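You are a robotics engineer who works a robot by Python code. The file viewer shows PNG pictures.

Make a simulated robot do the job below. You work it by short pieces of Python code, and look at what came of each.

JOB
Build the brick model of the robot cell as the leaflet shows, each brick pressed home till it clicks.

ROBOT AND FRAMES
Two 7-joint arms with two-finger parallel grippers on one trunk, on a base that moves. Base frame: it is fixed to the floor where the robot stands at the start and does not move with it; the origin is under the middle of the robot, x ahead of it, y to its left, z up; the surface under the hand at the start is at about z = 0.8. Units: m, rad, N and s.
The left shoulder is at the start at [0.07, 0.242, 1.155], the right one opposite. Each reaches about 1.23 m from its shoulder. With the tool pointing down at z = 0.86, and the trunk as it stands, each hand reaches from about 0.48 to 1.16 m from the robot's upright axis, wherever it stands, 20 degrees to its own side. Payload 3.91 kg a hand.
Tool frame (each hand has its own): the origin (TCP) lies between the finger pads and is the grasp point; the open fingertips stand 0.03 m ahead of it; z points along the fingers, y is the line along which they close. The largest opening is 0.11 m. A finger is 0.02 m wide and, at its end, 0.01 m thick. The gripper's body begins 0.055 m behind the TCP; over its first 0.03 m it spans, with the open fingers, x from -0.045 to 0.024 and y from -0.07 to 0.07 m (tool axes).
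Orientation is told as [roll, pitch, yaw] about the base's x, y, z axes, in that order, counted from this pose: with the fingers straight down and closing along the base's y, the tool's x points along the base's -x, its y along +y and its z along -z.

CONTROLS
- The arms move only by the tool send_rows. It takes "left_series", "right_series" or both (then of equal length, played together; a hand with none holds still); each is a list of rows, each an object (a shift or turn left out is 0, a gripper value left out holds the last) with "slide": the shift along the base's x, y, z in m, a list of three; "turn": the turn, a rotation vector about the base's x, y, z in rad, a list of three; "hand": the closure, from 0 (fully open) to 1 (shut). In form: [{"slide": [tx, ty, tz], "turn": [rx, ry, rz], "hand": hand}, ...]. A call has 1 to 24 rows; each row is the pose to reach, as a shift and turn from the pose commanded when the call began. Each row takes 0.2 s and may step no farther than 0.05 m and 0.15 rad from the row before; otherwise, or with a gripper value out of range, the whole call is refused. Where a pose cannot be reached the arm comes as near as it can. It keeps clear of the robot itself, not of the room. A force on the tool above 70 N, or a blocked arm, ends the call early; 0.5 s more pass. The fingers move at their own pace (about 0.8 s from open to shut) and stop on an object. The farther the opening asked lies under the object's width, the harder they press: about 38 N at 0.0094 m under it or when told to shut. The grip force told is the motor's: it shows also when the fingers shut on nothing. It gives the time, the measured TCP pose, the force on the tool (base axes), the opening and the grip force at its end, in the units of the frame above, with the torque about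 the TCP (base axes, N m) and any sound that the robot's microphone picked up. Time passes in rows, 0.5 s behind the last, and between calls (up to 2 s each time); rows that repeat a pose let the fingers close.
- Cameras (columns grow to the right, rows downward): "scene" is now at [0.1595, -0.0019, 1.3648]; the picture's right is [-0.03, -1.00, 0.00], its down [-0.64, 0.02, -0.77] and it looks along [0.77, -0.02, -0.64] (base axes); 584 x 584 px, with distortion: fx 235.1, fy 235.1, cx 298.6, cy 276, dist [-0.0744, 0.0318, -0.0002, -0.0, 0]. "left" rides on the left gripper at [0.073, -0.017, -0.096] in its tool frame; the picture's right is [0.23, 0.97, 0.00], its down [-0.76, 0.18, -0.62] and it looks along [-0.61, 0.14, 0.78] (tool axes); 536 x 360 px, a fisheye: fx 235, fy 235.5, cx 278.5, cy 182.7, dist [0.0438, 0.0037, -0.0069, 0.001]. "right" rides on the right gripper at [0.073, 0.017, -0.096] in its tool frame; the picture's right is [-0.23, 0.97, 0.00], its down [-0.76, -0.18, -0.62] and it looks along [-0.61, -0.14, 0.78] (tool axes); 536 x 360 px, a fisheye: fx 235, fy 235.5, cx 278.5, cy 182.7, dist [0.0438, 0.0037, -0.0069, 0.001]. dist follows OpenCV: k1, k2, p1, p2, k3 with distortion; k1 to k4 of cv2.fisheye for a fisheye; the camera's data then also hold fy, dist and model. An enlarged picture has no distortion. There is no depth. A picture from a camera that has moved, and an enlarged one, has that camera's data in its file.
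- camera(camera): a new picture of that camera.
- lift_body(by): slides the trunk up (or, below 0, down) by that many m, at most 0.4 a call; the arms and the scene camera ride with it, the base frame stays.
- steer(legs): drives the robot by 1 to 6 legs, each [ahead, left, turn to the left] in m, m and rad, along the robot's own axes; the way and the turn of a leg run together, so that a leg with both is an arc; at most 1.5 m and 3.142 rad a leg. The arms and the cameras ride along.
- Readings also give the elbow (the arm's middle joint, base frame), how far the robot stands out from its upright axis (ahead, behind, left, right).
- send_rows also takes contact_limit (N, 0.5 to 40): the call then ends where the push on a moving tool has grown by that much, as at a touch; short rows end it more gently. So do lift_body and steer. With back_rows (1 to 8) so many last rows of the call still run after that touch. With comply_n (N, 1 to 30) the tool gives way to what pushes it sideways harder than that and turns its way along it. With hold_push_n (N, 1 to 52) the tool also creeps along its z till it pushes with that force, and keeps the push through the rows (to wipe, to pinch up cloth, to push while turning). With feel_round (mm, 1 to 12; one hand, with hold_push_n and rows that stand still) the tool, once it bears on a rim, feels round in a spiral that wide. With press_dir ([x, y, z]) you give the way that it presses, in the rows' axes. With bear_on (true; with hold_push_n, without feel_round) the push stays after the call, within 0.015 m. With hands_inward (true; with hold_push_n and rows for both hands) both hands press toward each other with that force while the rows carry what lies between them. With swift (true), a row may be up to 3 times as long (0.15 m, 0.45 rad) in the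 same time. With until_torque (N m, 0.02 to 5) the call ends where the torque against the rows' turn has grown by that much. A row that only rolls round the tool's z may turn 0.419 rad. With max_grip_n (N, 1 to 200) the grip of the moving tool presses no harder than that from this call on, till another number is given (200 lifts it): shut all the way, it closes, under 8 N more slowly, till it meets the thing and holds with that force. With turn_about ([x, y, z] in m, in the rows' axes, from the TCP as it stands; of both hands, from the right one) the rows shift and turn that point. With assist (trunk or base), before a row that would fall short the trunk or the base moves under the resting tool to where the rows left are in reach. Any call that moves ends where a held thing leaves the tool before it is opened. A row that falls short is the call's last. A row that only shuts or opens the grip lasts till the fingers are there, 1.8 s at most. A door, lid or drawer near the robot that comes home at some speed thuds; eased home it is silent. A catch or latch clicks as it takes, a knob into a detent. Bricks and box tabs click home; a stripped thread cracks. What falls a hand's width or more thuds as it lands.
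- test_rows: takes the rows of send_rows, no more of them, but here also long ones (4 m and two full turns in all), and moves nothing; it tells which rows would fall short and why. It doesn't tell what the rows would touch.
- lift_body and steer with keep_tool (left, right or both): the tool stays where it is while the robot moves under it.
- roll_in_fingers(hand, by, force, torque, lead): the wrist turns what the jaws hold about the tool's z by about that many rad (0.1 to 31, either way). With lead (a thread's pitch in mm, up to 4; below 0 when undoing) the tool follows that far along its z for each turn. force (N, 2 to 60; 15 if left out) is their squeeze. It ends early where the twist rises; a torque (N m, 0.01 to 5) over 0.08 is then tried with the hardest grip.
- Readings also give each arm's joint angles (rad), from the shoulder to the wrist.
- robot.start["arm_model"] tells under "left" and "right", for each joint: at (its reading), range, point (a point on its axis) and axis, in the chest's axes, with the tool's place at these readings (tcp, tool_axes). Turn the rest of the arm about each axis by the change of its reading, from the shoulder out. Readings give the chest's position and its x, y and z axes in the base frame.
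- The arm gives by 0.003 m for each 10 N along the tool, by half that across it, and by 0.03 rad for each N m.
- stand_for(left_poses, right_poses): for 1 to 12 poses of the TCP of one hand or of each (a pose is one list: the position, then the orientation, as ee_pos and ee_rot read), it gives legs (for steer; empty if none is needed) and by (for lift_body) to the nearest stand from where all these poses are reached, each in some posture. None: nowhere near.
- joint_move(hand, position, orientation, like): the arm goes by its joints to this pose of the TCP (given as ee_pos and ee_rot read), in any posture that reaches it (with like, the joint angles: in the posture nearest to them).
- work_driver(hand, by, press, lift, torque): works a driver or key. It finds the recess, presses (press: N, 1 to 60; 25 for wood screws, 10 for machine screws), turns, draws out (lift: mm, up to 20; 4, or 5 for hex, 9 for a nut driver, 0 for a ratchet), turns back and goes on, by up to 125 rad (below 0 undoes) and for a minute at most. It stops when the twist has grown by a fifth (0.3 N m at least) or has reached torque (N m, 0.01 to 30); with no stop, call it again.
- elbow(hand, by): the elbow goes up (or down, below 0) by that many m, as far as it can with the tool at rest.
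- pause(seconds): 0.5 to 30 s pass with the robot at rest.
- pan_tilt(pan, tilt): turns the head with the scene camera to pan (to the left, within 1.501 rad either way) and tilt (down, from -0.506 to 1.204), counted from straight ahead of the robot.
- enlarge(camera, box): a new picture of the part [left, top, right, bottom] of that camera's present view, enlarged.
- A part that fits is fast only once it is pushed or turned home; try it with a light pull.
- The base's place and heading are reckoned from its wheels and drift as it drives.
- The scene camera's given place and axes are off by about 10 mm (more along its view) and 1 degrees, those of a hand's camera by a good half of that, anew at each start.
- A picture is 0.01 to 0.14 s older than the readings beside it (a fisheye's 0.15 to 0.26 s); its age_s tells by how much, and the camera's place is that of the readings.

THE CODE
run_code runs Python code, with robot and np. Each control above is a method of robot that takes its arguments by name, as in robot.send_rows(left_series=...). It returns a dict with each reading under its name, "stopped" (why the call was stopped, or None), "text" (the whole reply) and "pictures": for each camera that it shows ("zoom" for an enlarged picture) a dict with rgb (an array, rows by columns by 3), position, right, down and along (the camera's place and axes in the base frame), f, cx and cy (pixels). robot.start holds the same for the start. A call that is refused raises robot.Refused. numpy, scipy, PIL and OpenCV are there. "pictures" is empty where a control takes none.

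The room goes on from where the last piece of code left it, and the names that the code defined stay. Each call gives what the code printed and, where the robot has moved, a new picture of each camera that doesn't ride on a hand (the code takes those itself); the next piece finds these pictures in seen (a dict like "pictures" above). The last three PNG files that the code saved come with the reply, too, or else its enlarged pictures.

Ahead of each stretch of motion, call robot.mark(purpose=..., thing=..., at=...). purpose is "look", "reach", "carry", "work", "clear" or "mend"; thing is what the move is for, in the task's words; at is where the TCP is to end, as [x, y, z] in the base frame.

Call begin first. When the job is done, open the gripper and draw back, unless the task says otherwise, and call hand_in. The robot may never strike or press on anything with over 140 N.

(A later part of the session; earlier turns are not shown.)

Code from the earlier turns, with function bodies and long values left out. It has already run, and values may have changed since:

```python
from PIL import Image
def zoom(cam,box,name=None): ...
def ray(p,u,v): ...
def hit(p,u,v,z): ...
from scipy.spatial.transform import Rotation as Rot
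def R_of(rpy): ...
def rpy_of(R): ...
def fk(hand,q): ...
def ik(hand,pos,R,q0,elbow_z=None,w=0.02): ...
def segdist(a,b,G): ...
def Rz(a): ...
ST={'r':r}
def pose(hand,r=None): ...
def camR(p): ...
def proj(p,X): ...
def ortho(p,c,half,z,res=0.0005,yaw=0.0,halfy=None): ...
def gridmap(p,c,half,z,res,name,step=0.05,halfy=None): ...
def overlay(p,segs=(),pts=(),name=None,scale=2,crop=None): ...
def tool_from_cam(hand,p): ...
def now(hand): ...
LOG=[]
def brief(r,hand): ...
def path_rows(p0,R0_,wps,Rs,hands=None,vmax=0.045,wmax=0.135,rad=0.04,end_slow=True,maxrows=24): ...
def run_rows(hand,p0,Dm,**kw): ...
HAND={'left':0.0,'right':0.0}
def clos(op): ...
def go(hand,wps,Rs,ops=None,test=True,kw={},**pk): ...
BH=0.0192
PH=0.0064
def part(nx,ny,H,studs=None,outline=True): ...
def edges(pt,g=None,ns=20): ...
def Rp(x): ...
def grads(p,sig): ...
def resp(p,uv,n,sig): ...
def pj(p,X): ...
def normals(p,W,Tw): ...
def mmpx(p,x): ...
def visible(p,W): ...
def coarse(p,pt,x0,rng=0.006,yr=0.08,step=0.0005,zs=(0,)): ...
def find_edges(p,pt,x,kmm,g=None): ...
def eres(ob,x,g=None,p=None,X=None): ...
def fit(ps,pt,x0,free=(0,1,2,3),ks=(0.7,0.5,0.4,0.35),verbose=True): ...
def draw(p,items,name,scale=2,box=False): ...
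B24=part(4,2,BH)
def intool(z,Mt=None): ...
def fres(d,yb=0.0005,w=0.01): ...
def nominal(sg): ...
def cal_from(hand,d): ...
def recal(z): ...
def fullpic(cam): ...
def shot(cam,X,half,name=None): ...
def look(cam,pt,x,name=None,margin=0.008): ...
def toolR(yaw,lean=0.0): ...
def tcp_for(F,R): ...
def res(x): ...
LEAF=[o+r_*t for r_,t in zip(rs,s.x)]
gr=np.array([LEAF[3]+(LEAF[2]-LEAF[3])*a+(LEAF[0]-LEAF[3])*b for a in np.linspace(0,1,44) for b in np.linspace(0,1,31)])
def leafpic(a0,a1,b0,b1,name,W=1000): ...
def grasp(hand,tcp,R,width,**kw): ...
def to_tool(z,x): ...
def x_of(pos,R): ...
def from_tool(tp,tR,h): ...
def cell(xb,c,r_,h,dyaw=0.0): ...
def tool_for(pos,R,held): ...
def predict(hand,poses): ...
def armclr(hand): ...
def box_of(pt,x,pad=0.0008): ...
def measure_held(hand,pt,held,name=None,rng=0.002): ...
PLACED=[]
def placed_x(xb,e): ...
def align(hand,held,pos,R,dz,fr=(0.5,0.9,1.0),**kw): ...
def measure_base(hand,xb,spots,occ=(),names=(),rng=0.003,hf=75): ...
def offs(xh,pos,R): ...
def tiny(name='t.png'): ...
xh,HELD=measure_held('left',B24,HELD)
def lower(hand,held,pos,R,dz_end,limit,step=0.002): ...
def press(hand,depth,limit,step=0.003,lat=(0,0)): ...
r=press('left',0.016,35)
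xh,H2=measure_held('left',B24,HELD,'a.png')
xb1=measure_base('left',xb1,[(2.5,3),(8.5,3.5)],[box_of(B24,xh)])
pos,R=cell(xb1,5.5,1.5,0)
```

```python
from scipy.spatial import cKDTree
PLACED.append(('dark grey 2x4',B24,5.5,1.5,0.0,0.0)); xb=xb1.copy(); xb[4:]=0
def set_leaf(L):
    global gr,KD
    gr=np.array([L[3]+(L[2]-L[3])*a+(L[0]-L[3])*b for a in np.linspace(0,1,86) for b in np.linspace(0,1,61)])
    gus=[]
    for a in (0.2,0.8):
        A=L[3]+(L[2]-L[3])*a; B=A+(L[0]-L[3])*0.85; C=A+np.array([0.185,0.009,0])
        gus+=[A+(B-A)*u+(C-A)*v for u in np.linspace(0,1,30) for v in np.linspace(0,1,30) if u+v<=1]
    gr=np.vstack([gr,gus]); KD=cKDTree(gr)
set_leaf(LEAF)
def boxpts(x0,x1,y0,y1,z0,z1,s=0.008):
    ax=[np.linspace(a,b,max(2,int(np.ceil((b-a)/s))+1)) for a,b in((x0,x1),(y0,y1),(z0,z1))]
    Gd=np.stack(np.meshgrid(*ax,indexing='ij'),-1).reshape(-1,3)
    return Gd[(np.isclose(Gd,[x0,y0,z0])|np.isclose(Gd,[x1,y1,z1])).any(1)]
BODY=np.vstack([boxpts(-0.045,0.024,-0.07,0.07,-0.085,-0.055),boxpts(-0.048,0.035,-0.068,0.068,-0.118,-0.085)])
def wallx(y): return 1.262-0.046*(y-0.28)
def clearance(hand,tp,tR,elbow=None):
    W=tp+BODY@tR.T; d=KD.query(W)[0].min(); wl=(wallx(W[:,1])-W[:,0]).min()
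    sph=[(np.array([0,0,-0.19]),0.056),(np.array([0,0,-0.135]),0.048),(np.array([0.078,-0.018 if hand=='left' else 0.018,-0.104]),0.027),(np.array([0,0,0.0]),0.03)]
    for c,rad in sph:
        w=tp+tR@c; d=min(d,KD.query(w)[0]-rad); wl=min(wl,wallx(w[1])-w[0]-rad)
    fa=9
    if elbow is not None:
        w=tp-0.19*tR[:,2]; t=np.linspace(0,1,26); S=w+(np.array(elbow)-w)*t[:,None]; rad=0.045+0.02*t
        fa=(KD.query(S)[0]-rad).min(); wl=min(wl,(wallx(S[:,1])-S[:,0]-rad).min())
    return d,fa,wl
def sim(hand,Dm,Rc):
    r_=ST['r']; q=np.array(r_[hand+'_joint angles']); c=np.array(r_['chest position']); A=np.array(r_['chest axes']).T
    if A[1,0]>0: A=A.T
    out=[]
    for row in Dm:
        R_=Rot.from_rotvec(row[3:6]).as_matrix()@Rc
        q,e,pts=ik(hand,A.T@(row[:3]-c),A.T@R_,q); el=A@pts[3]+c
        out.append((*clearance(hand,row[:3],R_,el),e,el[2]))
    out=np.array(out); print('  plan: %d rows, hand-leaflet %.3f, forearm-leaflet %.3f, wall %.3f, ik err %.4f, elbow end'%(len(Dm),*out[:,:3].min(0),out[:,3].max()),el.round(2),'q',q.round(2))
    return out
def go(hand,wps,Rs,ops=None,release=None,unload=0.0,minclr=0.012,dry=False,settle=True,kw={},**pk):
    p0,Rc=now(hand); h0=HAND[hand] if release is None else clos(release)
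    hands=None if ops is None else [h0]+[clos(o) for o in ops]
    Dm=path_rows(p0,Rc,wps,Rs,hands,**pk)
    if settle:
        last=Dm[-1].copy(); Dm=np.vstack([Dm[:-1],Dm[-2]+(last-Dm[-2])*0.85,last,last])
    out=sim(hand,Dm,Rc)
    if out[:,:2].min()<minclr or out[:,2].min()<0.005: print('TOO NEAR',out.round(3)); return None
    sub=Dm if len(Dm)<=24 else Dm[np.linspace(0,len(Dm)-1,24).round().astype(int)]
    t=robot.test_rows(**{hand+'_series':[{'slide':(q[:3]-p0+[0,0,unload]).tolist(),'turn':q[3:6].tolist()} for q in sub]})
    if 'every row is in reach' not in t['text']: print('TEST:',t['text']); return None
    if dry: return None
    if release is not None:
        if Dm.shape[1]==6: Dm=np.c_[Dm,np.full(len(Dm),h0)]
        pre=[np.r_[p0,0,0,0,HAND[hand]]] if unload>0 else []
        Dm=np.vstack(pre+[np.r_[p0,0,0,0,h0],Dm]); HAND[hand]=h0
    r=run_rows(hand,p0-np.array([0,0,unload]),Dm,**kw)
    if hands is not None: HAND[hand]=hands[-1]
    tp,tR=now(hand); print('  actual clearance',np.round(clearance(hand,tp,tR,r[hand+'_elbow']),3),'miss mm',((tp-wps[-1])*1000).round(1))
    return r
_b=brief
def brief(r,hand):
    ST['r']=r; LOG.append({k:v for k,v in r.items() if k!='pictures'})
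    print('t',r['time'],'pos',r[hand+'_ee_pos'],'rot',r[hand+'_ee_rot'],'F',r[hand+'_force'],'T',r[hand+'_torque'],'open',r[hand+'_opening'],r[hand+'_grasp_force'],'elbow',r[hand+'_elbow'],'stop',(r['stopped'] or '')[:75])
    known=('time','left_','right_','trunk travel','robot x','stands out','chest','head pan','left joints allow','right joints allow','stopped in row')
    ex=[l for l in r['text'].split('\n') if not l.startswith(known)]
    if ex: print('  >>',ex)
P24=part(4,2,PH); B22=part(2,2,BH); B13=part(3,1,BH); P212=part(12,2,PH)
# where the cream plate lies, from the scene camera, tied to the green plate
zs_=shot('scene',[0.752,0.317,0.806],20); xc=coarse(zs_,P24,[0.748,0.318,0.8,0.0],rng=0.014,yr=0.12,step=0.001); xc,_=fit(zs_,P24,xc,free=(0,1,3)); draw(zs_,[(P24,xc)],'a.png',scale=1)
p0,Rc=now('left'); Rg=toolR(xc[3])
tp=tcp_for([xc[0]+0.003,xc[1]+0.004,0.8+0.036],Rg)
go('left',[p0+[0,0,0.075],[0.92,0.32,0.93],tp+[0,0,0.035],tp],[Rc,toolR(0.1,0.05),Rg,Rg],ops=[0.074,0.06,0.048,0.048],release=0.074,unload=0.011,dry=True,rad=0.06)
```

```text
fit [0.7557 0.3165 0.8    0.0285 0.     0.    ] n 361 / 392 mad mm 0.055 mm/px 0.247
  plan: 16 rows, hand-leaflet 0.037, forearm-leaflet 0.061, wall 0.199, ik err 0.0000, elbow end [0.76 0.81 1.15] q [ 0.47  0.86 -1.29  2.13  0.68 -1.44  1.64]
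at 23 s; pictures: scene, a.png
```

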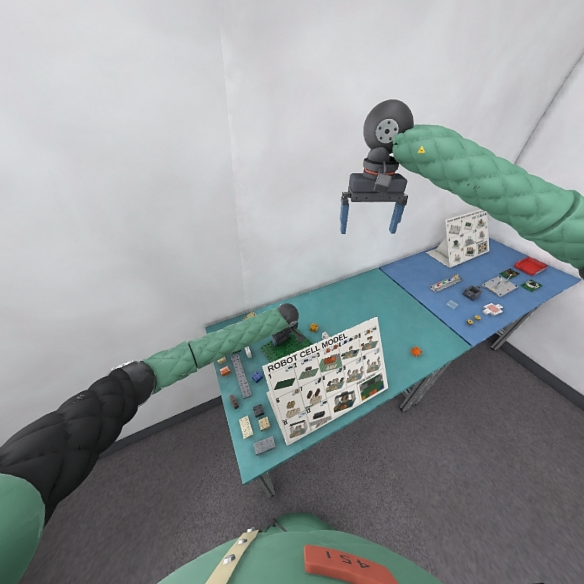

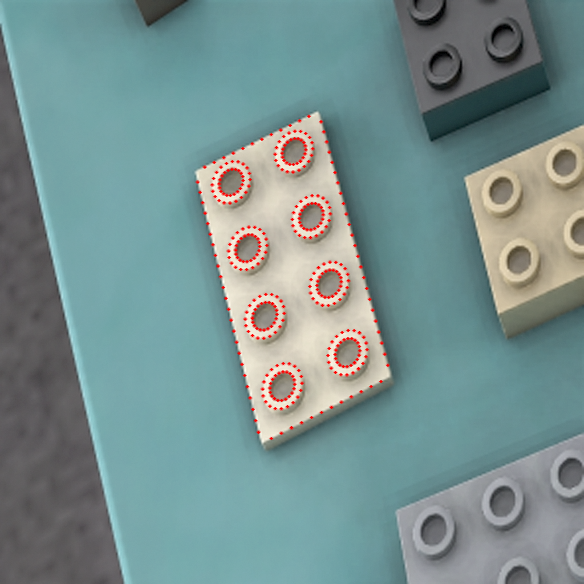

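```python
robot.mark(purpose='reach',thing='cream 2x4 plate',at=[round(tp[0],4),round(tp[1],4),0.8346])
r=go('left',[p0+[0,0,0.075],[0.92,0.32,0.93],tp+[0,0,0.035],tp],[Rc,toolR(0.1,0.05),Rg,Rg],ops=[0.074,0.06,0.048,0.048],release=0.074,unload=0.011,rad=0.06)
def locate(hand,pt,x0,name=None,rng=0.007,yr=0.05,occ=(),free=(0,1,2,3)):
    z=look(hand,pt,x0,margin=0.004+rng); z['occ']+=list(occ)
    x=coarse(z,pt,np.array(x0[:4]),rng=rng,yr=yr,zs=(-0.002,0,0.002),step=0.0007); x,_=fit(z,pt,x,free=free)
    if name: draw(z,[(pt,x)],name,box=True)
    return x
xc=locate('left',P24,xc,'a.png'); 
p=fullpic('left'); Image.fromarray(p['rgb']).resize((1072,720),Image.LANCZOS).save('left.png')
shot('scene',[1.0,0.1,0.81],35,'b.png');
```

```text
plan: 16 rows, hand-leaflet 0.037, forearm-leaflet 0.061, wall 0.199, ik err 0.0000, elbow end [0.76 0.81 1.15] q [ 0.47  0.86 -1.29  2.13  0.68 -1.44  1.64]
t 27.7 pos [0.7574, 0.3201, 0.8626] rot [-0.005, 0.006, 0.023] F [-0.3, -0.4, 0.3] T [0.02, -0.02, 0.01] open 0.0485 0.0 elbow [0.7556, 0.8151, 1.1496] stop 
  actual clearance [0.04  0.064 0.417] miss mm [-1.4  0.1 -4. ]
fit [0.7567 0.313  0.7982 0.0344 0.     0.    ] n 368 / 392 mad mm 0.027 mm/px 0.194
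at 28 s; pictures: scene, a.png, left.png, b.png
```

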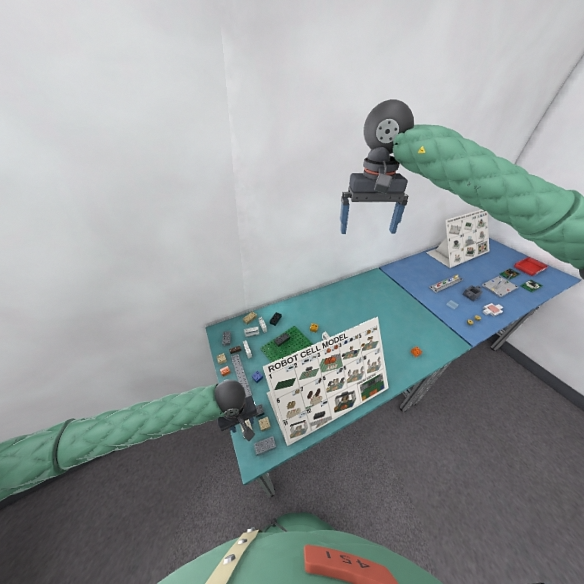

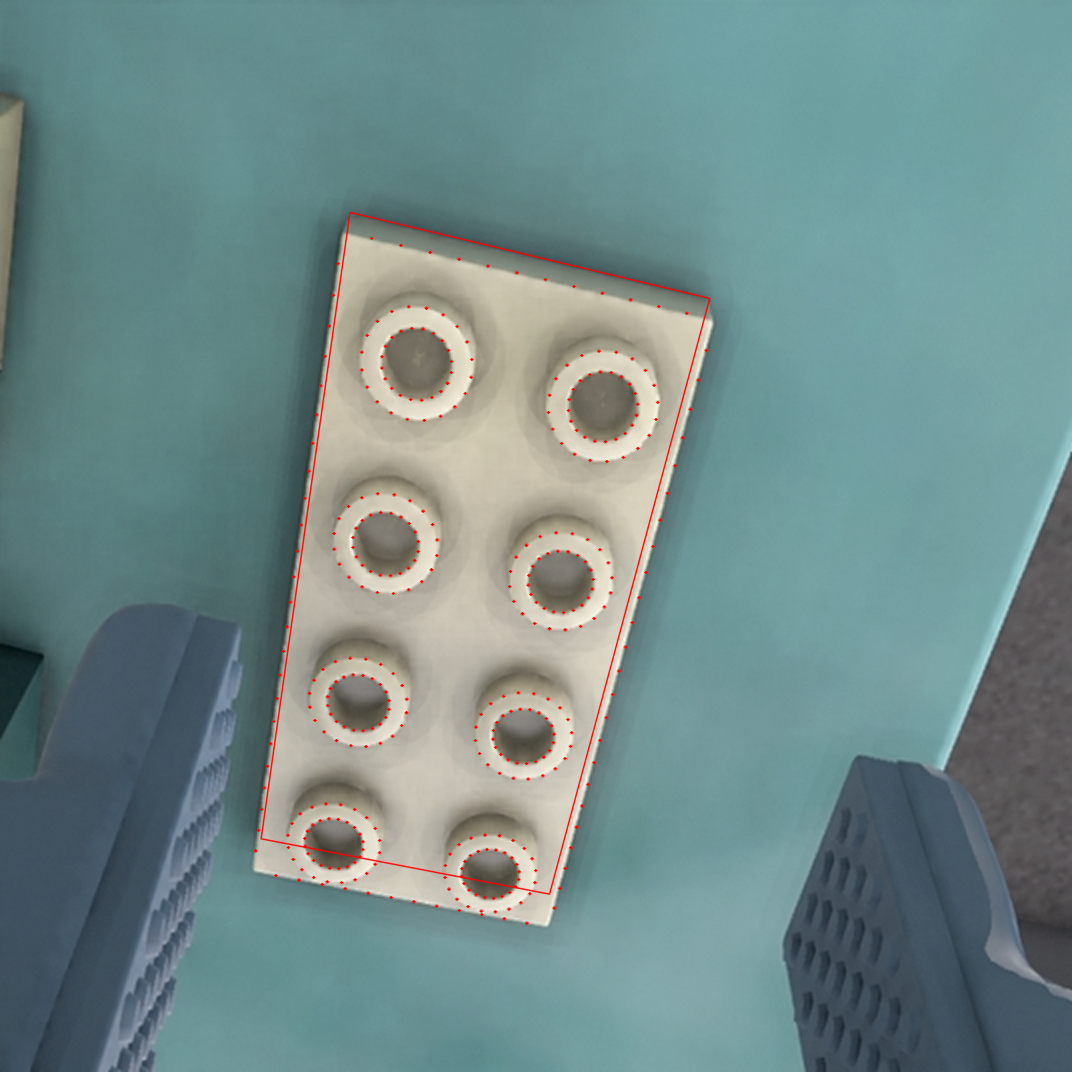

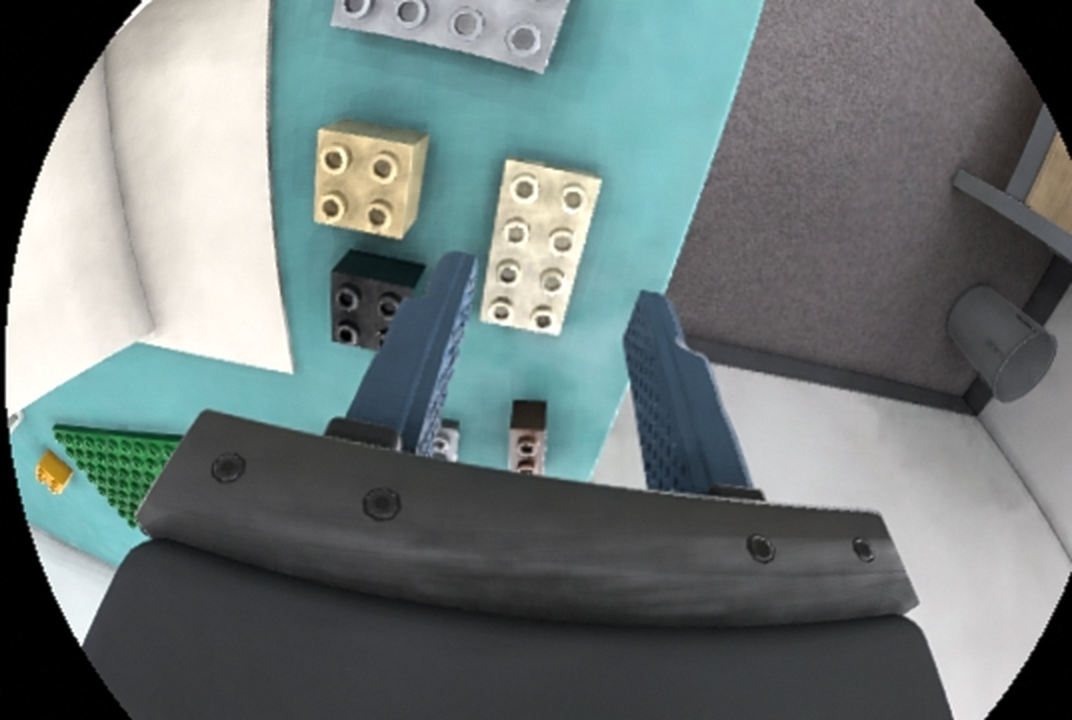

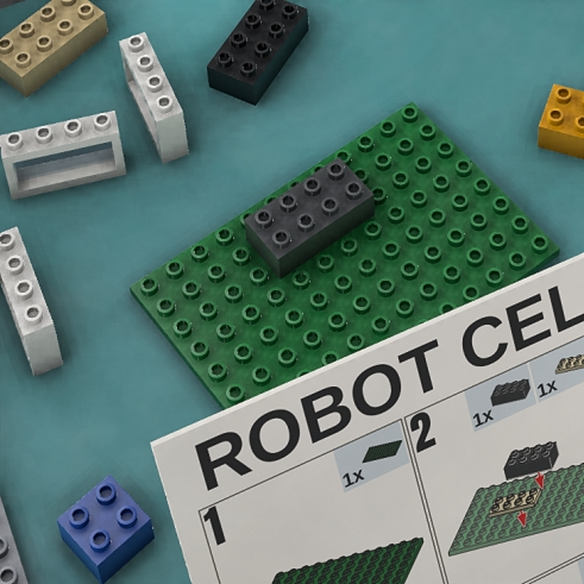

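```python
LOOSE={}
LOOSE['tanA']=(B22,locate('left',B22,[0.744,0.255,0.7985,0.03],None,rng=0.009,yr=0.1))
LOOSE['black22']=(B22,locate('left',B22,[0.788,0.259,0.7985,0.03],'c.png',rng=0.009,yr=0.1))
LOOSE['greyA']=(B24,locate('left',B24,[0.678,0.272,0.7985,1.53],None,rng=0.009,yr=0.1))
tp,tR=now('left')
f1=shot('left',tp+tR@np.array([0,0.027,0.018]),30,None); f0=shot('left',tp+tR@np.array([0,-0.027,0.018]),30,None)
for z,sgn,nm in((f0,-1,'a.png'),(f1,1,'b.png')):
    y=sgn*(0.0485/2+0.00075)
    loop=[[0.01,y,-0.0],[0.01,y,0.03],[-0.01,y,0.03],[-0.01,y,-0.0]]
    overlay(z,[tp+np.array(loop)@tR.T],name=nm)
print(hit(p,147,186,0.80).round(4),hit(p,134,60,0.80).round(4))
```

```text
fit [ 0.739   0.2526  0.7982 -0.0195  0.      0.    ] n 207 / 208 mad mm 0.028 mm/px 0.164
fit [ 0.7889  0.258   0.7978 -0.0168  0.      0.    ] n 111 / 113 mad mm 0.027 mm/px 0.149
fit [0.6774 0.2707 0.7986 1.5057 0.     0.    ] n 223 / 257 mad mm 0.064 mm/px 0.235
[0.8425 0.2133 0.8   ] [0.7263 0.2081 0.8   ]
at 28 s; pictures: c.png, a.png, b.png
```

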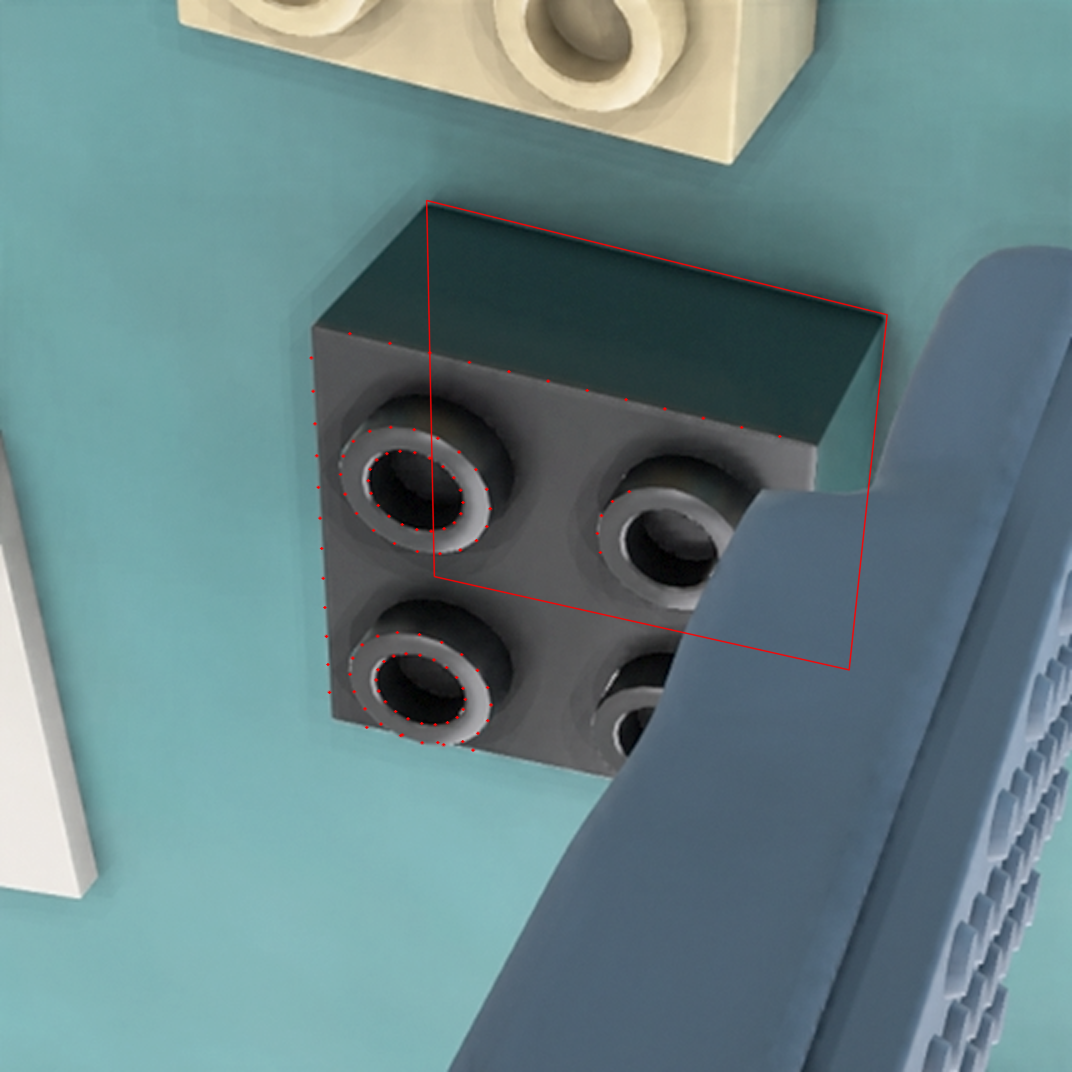

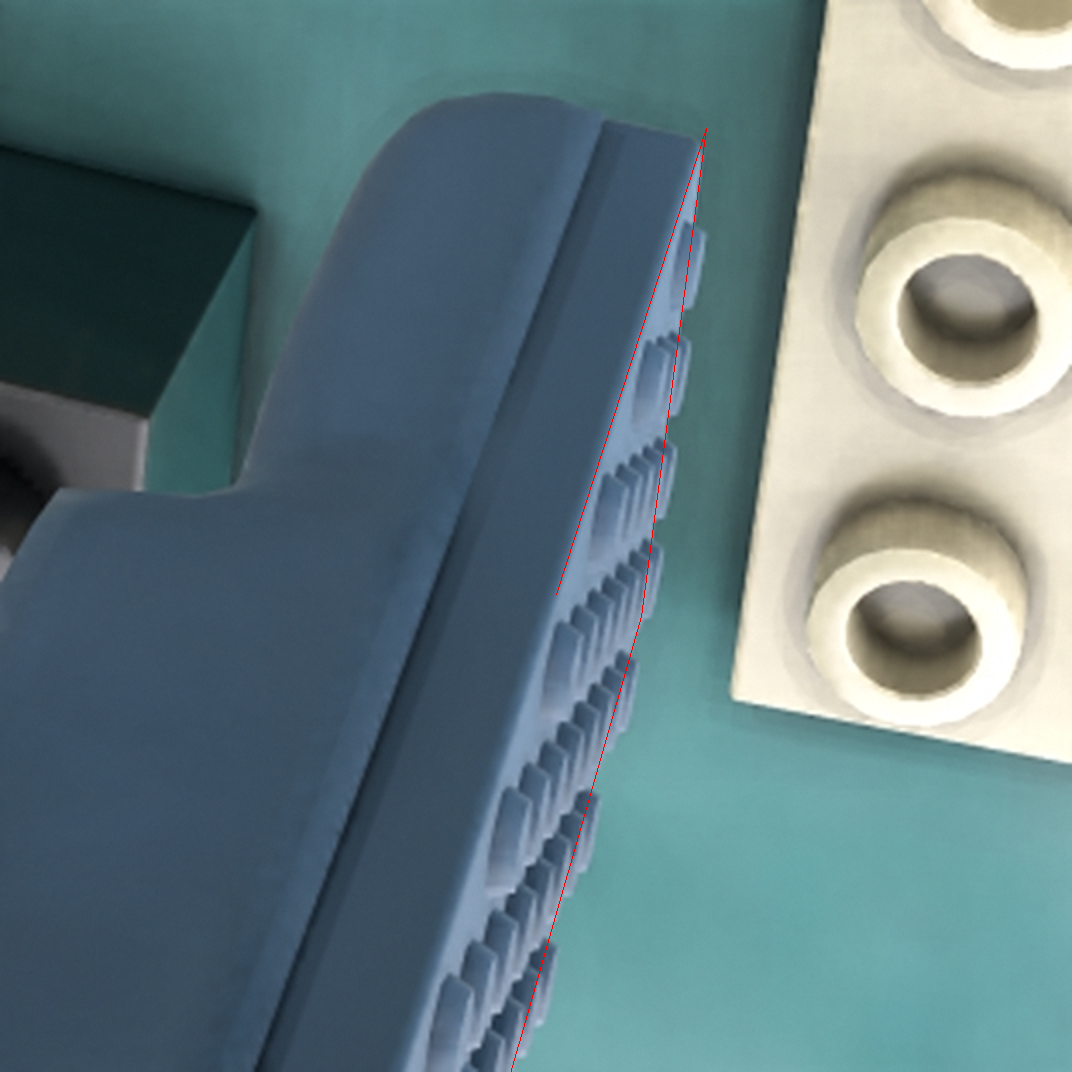

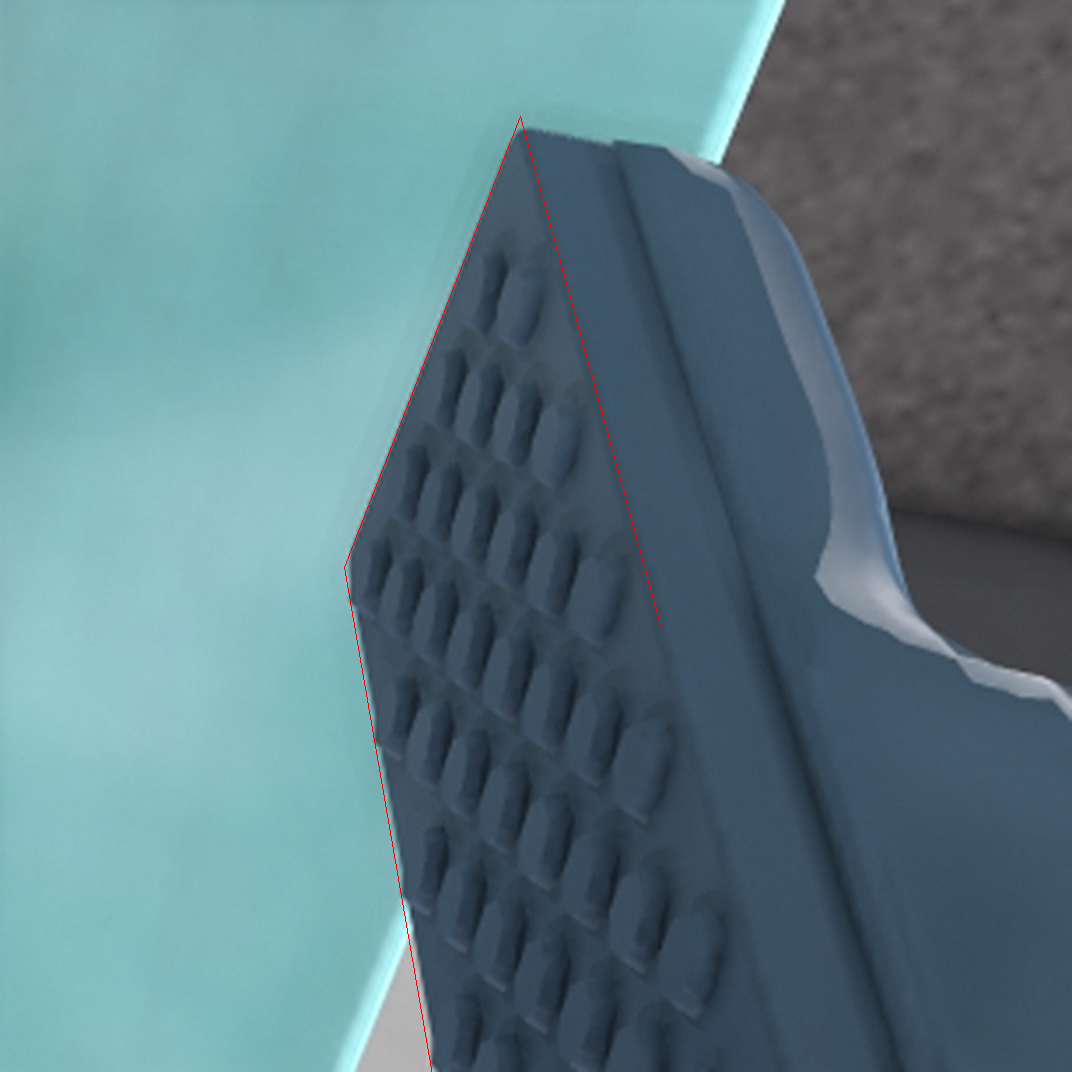

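```python
def descend(hand,tcp,R,op=None,close=False,**kw):
    p0,Rc=now(hand); d=np.array(tcp)-p0; rv=Rot.from_matrix(R@Rc.T).as_rotvec()
    L=np.linalg.norm(d); fr=[0.3,0.65,0.9,0.985,1.0] if L>0.015 else [0.6,0.95,1.0]
    rows=[]
    for f_ in fr:
        g_=min(1,f_*1.7); rows.append({'slide':[d[0]*g_,d[1]*g_,d[2]*f_],'turn':(rv*g_).tolist()})
    if op is not None: rows[0]['hand']=clos(op); HAND[hand]=clos(op)
    rows.append(dict(rows[-1],hand=1.0) if close else dict(rows[-1]))
    if close: HAND[hand]=1.0
    r=robot.send_rows(**{hand+'_series':rows},**kw); brief(r,hand); return r
def tips(hand,x,op):
    tp,tR=now(hand); x=np.r_[x,np.zeros(6-len(x))]
    W=tp+np.array([[a*0.01,b*op/2,0.03] for b in(-1,1) for a in(-1,1)])@tR.T
    return ((W-x[:3])@Rp(x)*1000).round(2)
Rg=toolR(xc[3]); r=descend('left',tcp_for(xc[:3]+[0,0,0.0044],Rg),Rg,op=0.044)
x=locate('left',P24,xc,'a.png',rng=0.003,yr=0.02,free=range(6)); print(tips('left',x,0.032))
```

```text
t 29.0 pos [0.7564, 0.3115, 0.8331] rot [0.004, 0.003, 0.033] F [-0.6, 0.3, -0.2] T [-0.03, -0.02, -0.02] open 0.0435 0.0 elbow [0.751, 0.8026, 1.1335] stop 
fit [ 0.7579  0.3154  0.7991  0.032  -0.0046 -0.0056] n 363 / 392 mad mm 0.027 mm/px 0.166
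[[  9.31 -17.48   5.13]
 [-10.69 -17.48   5.31]
 [  9.3   14.52   5.38]
 [-10.7   14.52   5.56]]
at 29 s; pictures: scene, a.png
```

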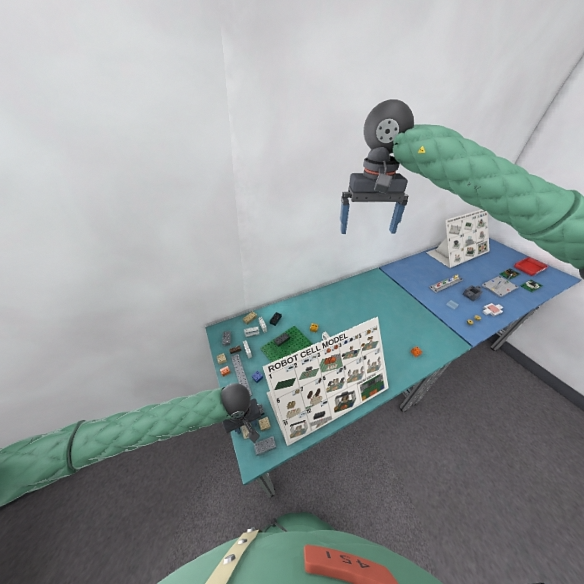

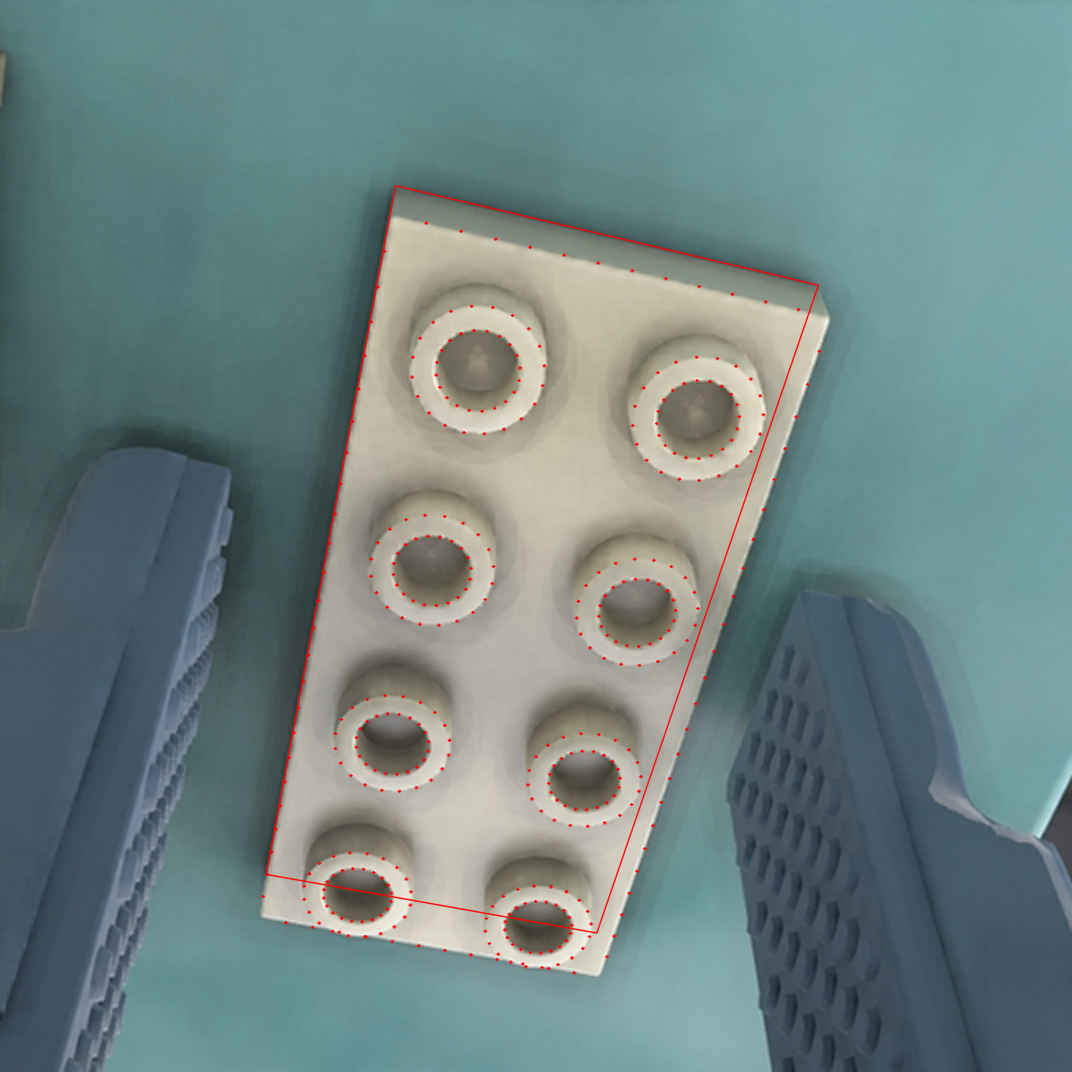

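```python
def nudge(hand,d,rv=(0,0,0),n=3,**kw):
    rows=[{'slide':list(map(float,d)),'turn':list(map(float,rv))} for _ in range(n)]
    r=robot.send_rows(**{hand+'_series':rows},**kw); brief(r,hand); return r
r=nudge('left',[0.0005,0.0013,-0.0006],rv=(-0.006,0,0))
x=locate('left',P24,x,None,rng=0.003,yr=0.02,free=range(6)); print(tips('left',x,0.032)); tiny()
```

```text
t 29.7 pos [0.7575, 0.3132, 0.8338] rot [0.004, 0.003, 0.033] F [-0.6, 0.6, -0.5] T [0.03, -0.02, 0.03] open 0.0435 0.0 elbow [0.7455, 0.8052, 1.1349] stop 
fit [ 0.7574  0.3162  0.7985  0.032  -0.0033 -0.005 ] n 365 / 392 mad mm 0.027 mm/px 0.165
[[  8.89 -16.5    4.18]
 [-11.11 -16.51   4.39]
 [  8.89  15.5    4.36]
 [-11.11  15.49   4.56]]
at 30 s; pictures: scene, t.png
```

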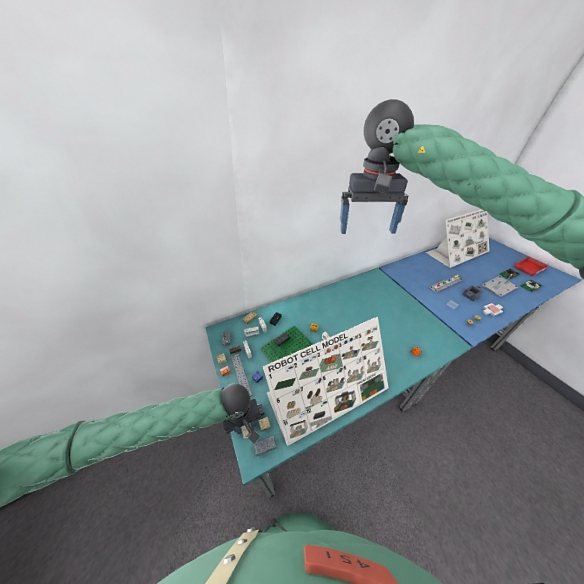

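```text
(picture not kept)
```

```python
r=robot.send_rows(left_series=[{'hand':1.0}]); HAND['left']=1.0; brief(r,'left')
tp,tR=now('left'); HELD=to_tool({'tcp':tp,'toolR':tR},x)
xh,HELD=measure_held('left',P24,HELD,'a.png'); print(HELD[0].round(5),HELD[1].round(4)); print(tips('left',xh,0.032))
```

```text
t 30.5 pos [0.7573, 0.3131, 0.8335] rot [-0.001, -0.002, 0.032] F [-0.4, 0.2, -0.4] T [0.02, 0.01, 0.0] open 0.0311 37.6 elbow [0.7455, 0.8052, 1.1349] stop 
fit [ 0.7577  0.315   0.7988  0.0321 -0.0022 -0.0042] n 339 / 367 mad mm 0.029 mm/px 0.170
[-4.700e-04 -6.000e-05  3.389e-02] [[-1.0e+00 -2.0e-04  3.5e-03]
 [-2.0e-04  1.0e+00  2.3e-03]
 [-3.5e-03  2.3e-03 -1.0e+00]]
[[  9.55 -15.95   3.82]
 [-10.45 -15.96   3.89]
 [  9.54  16.05   3.9 ]
 [-10.46  16.04   3.97]]
at 31 s; pictures: scene, a.png
```

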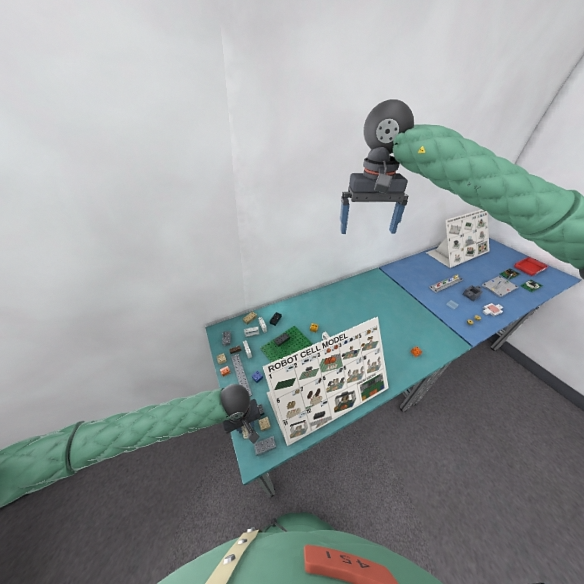

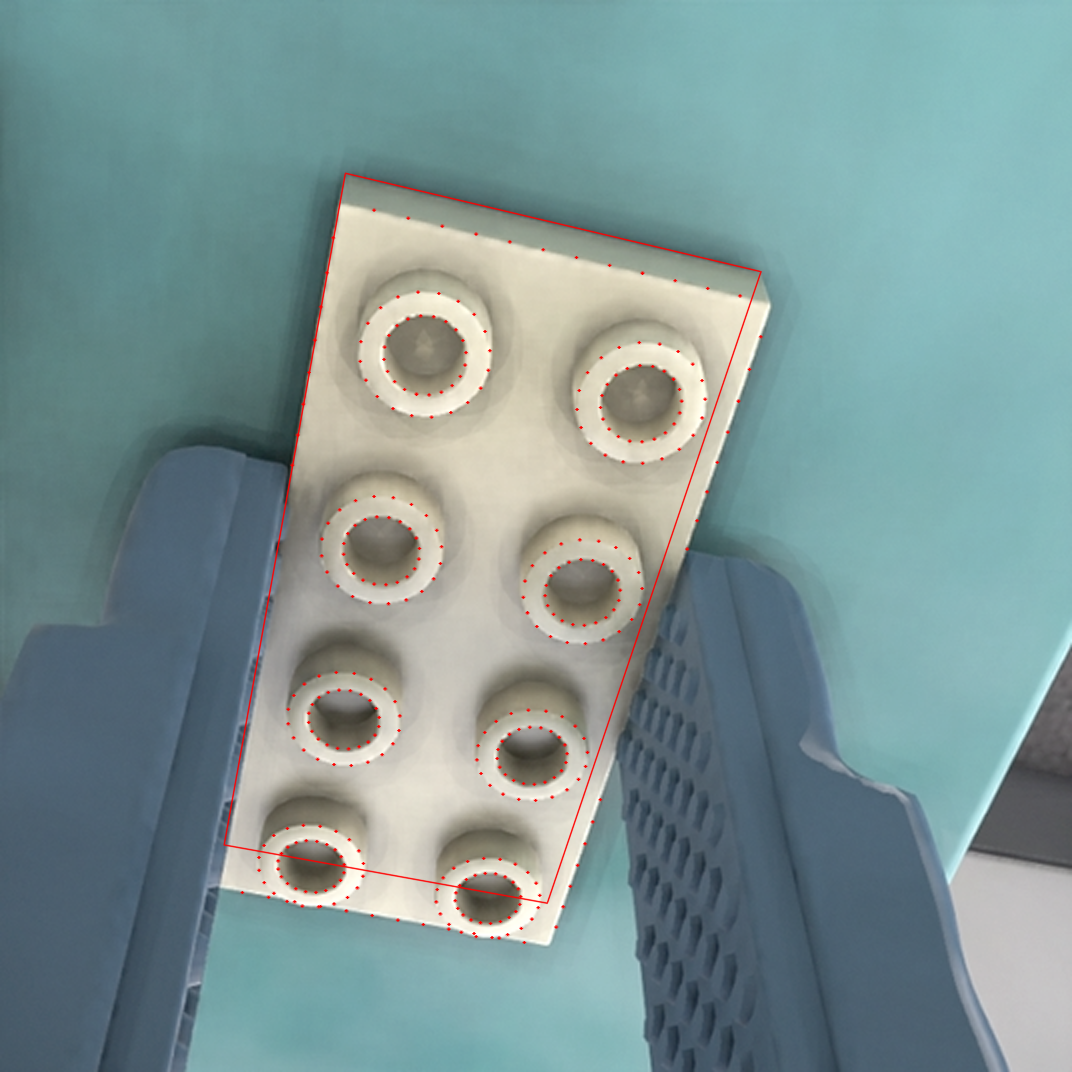

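```python
def carry(hand,name,held,spec,via=(),lift=0.07,hover=0.0085,above=0.05,dry=False,**pk):
    c,r_,h,dy=spec; pos,R=cell(xb,c,r_,h+hover,dy); tp,tR=tool_for(pos,R,held); p0,Rc=now(hand)
    wps=[p0+[0,0,lift]]+[np.array(v,float) for v in via]+[tp+[0,0,above],tp]
    L=np.r_[0,np.cumsum([np.linalg.norm(b-a) for a,b in zip(wps[:-2],wps[1:-1])])]; rv=Rot.from_matrix(tR@Rc.T).as_rotvec()
    if 'turn' in pk:
        if pk.pop('turn')*rv[2]<0: rv=rv*(1-2*np.pi/np.linalg.norm(rv))
    Rs=[rv*l/L[-1] for l in L]+[rv]
    if not dry: robot.mark(purpose='carry',thing=name,at=(tp-[0,0,hover]).round(4).tolist())
    return go(hand,wps,Rs,dry=dry,**pk)
def measure(hand,pt,spec,spots,names=(None,),rng=0.004,hf=75):
    global HELD,xb1,xh,pos,R
    xh,H2=measure_held(hand,pt,HELD,names[0]); print('  slip mm',((H2[0]-HELD[0])*1000).round(2),'rot',Rot.from_matrix(H2[1]@HELD[1].T).as_rotvec().round(4)); HELD=H2
    xb1=measure_base(hand,xb1,spots,[box_of(pt,xh)],names=names[1:],rng=rng,hf=hf)
    pos,R=cell(xb1,*spec); offs(xh,pos,R)
spec=(5.5,6.5,0.0,np.pi)
r=carry('left','cream 2x4 plate',HELD,spec,via=[[0.89,0.325,0.915]],rad=0.06)
measure('left',P24,spec,[(2.5,4.5),(7,4)],names=('a.png','b.png','c.png'))
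```

```text
plan: 17 rows, hand-leaflet 0.032, forearm-leaflet 0.056, wall 0.238, ik err 0.0000, elbow end [0.88 0.54 1.17] q [ 0.89  0.4  -1.45  1.47  0.96 -1.36  0.19]
t 34.9 pos [0.9545, 0.0582, 0.8489] rot [0.004, 0.006, -1.286] F [0.2, 0.0, 0.1] T [-0.02, -0.02, -0.01] open 0.0311 37.6 elbow [0.8832, 0.5423, 1.1671] stop 
  actual clearance [0.087 0.084 0.238] miss mm [-0.6 -1.4  0.5]
fit [ 0.9558  0.0587  0.8156 -1.2867  0.0038 -0.0032] n 335 / 367 mad mm 0.028 mm/px 0.170
  slip mm [ 0.06  0.02 -0.08] rot [-0.0008  0.0004  0.0003]
fit [ 1.0012e+00  7.2400e-02  8.0090e-01  1.8485e+00 -1.7000e-03 -4.0000e-04] n 1916 / 2051 mad mm 0.046 mm/px 0.285
offset mm [-0.75  0.52 -8.25] rot [-0.0054  0.0029 -0.0064]
at 35 s; pictures: scene, a.png, b.png, c.png
```

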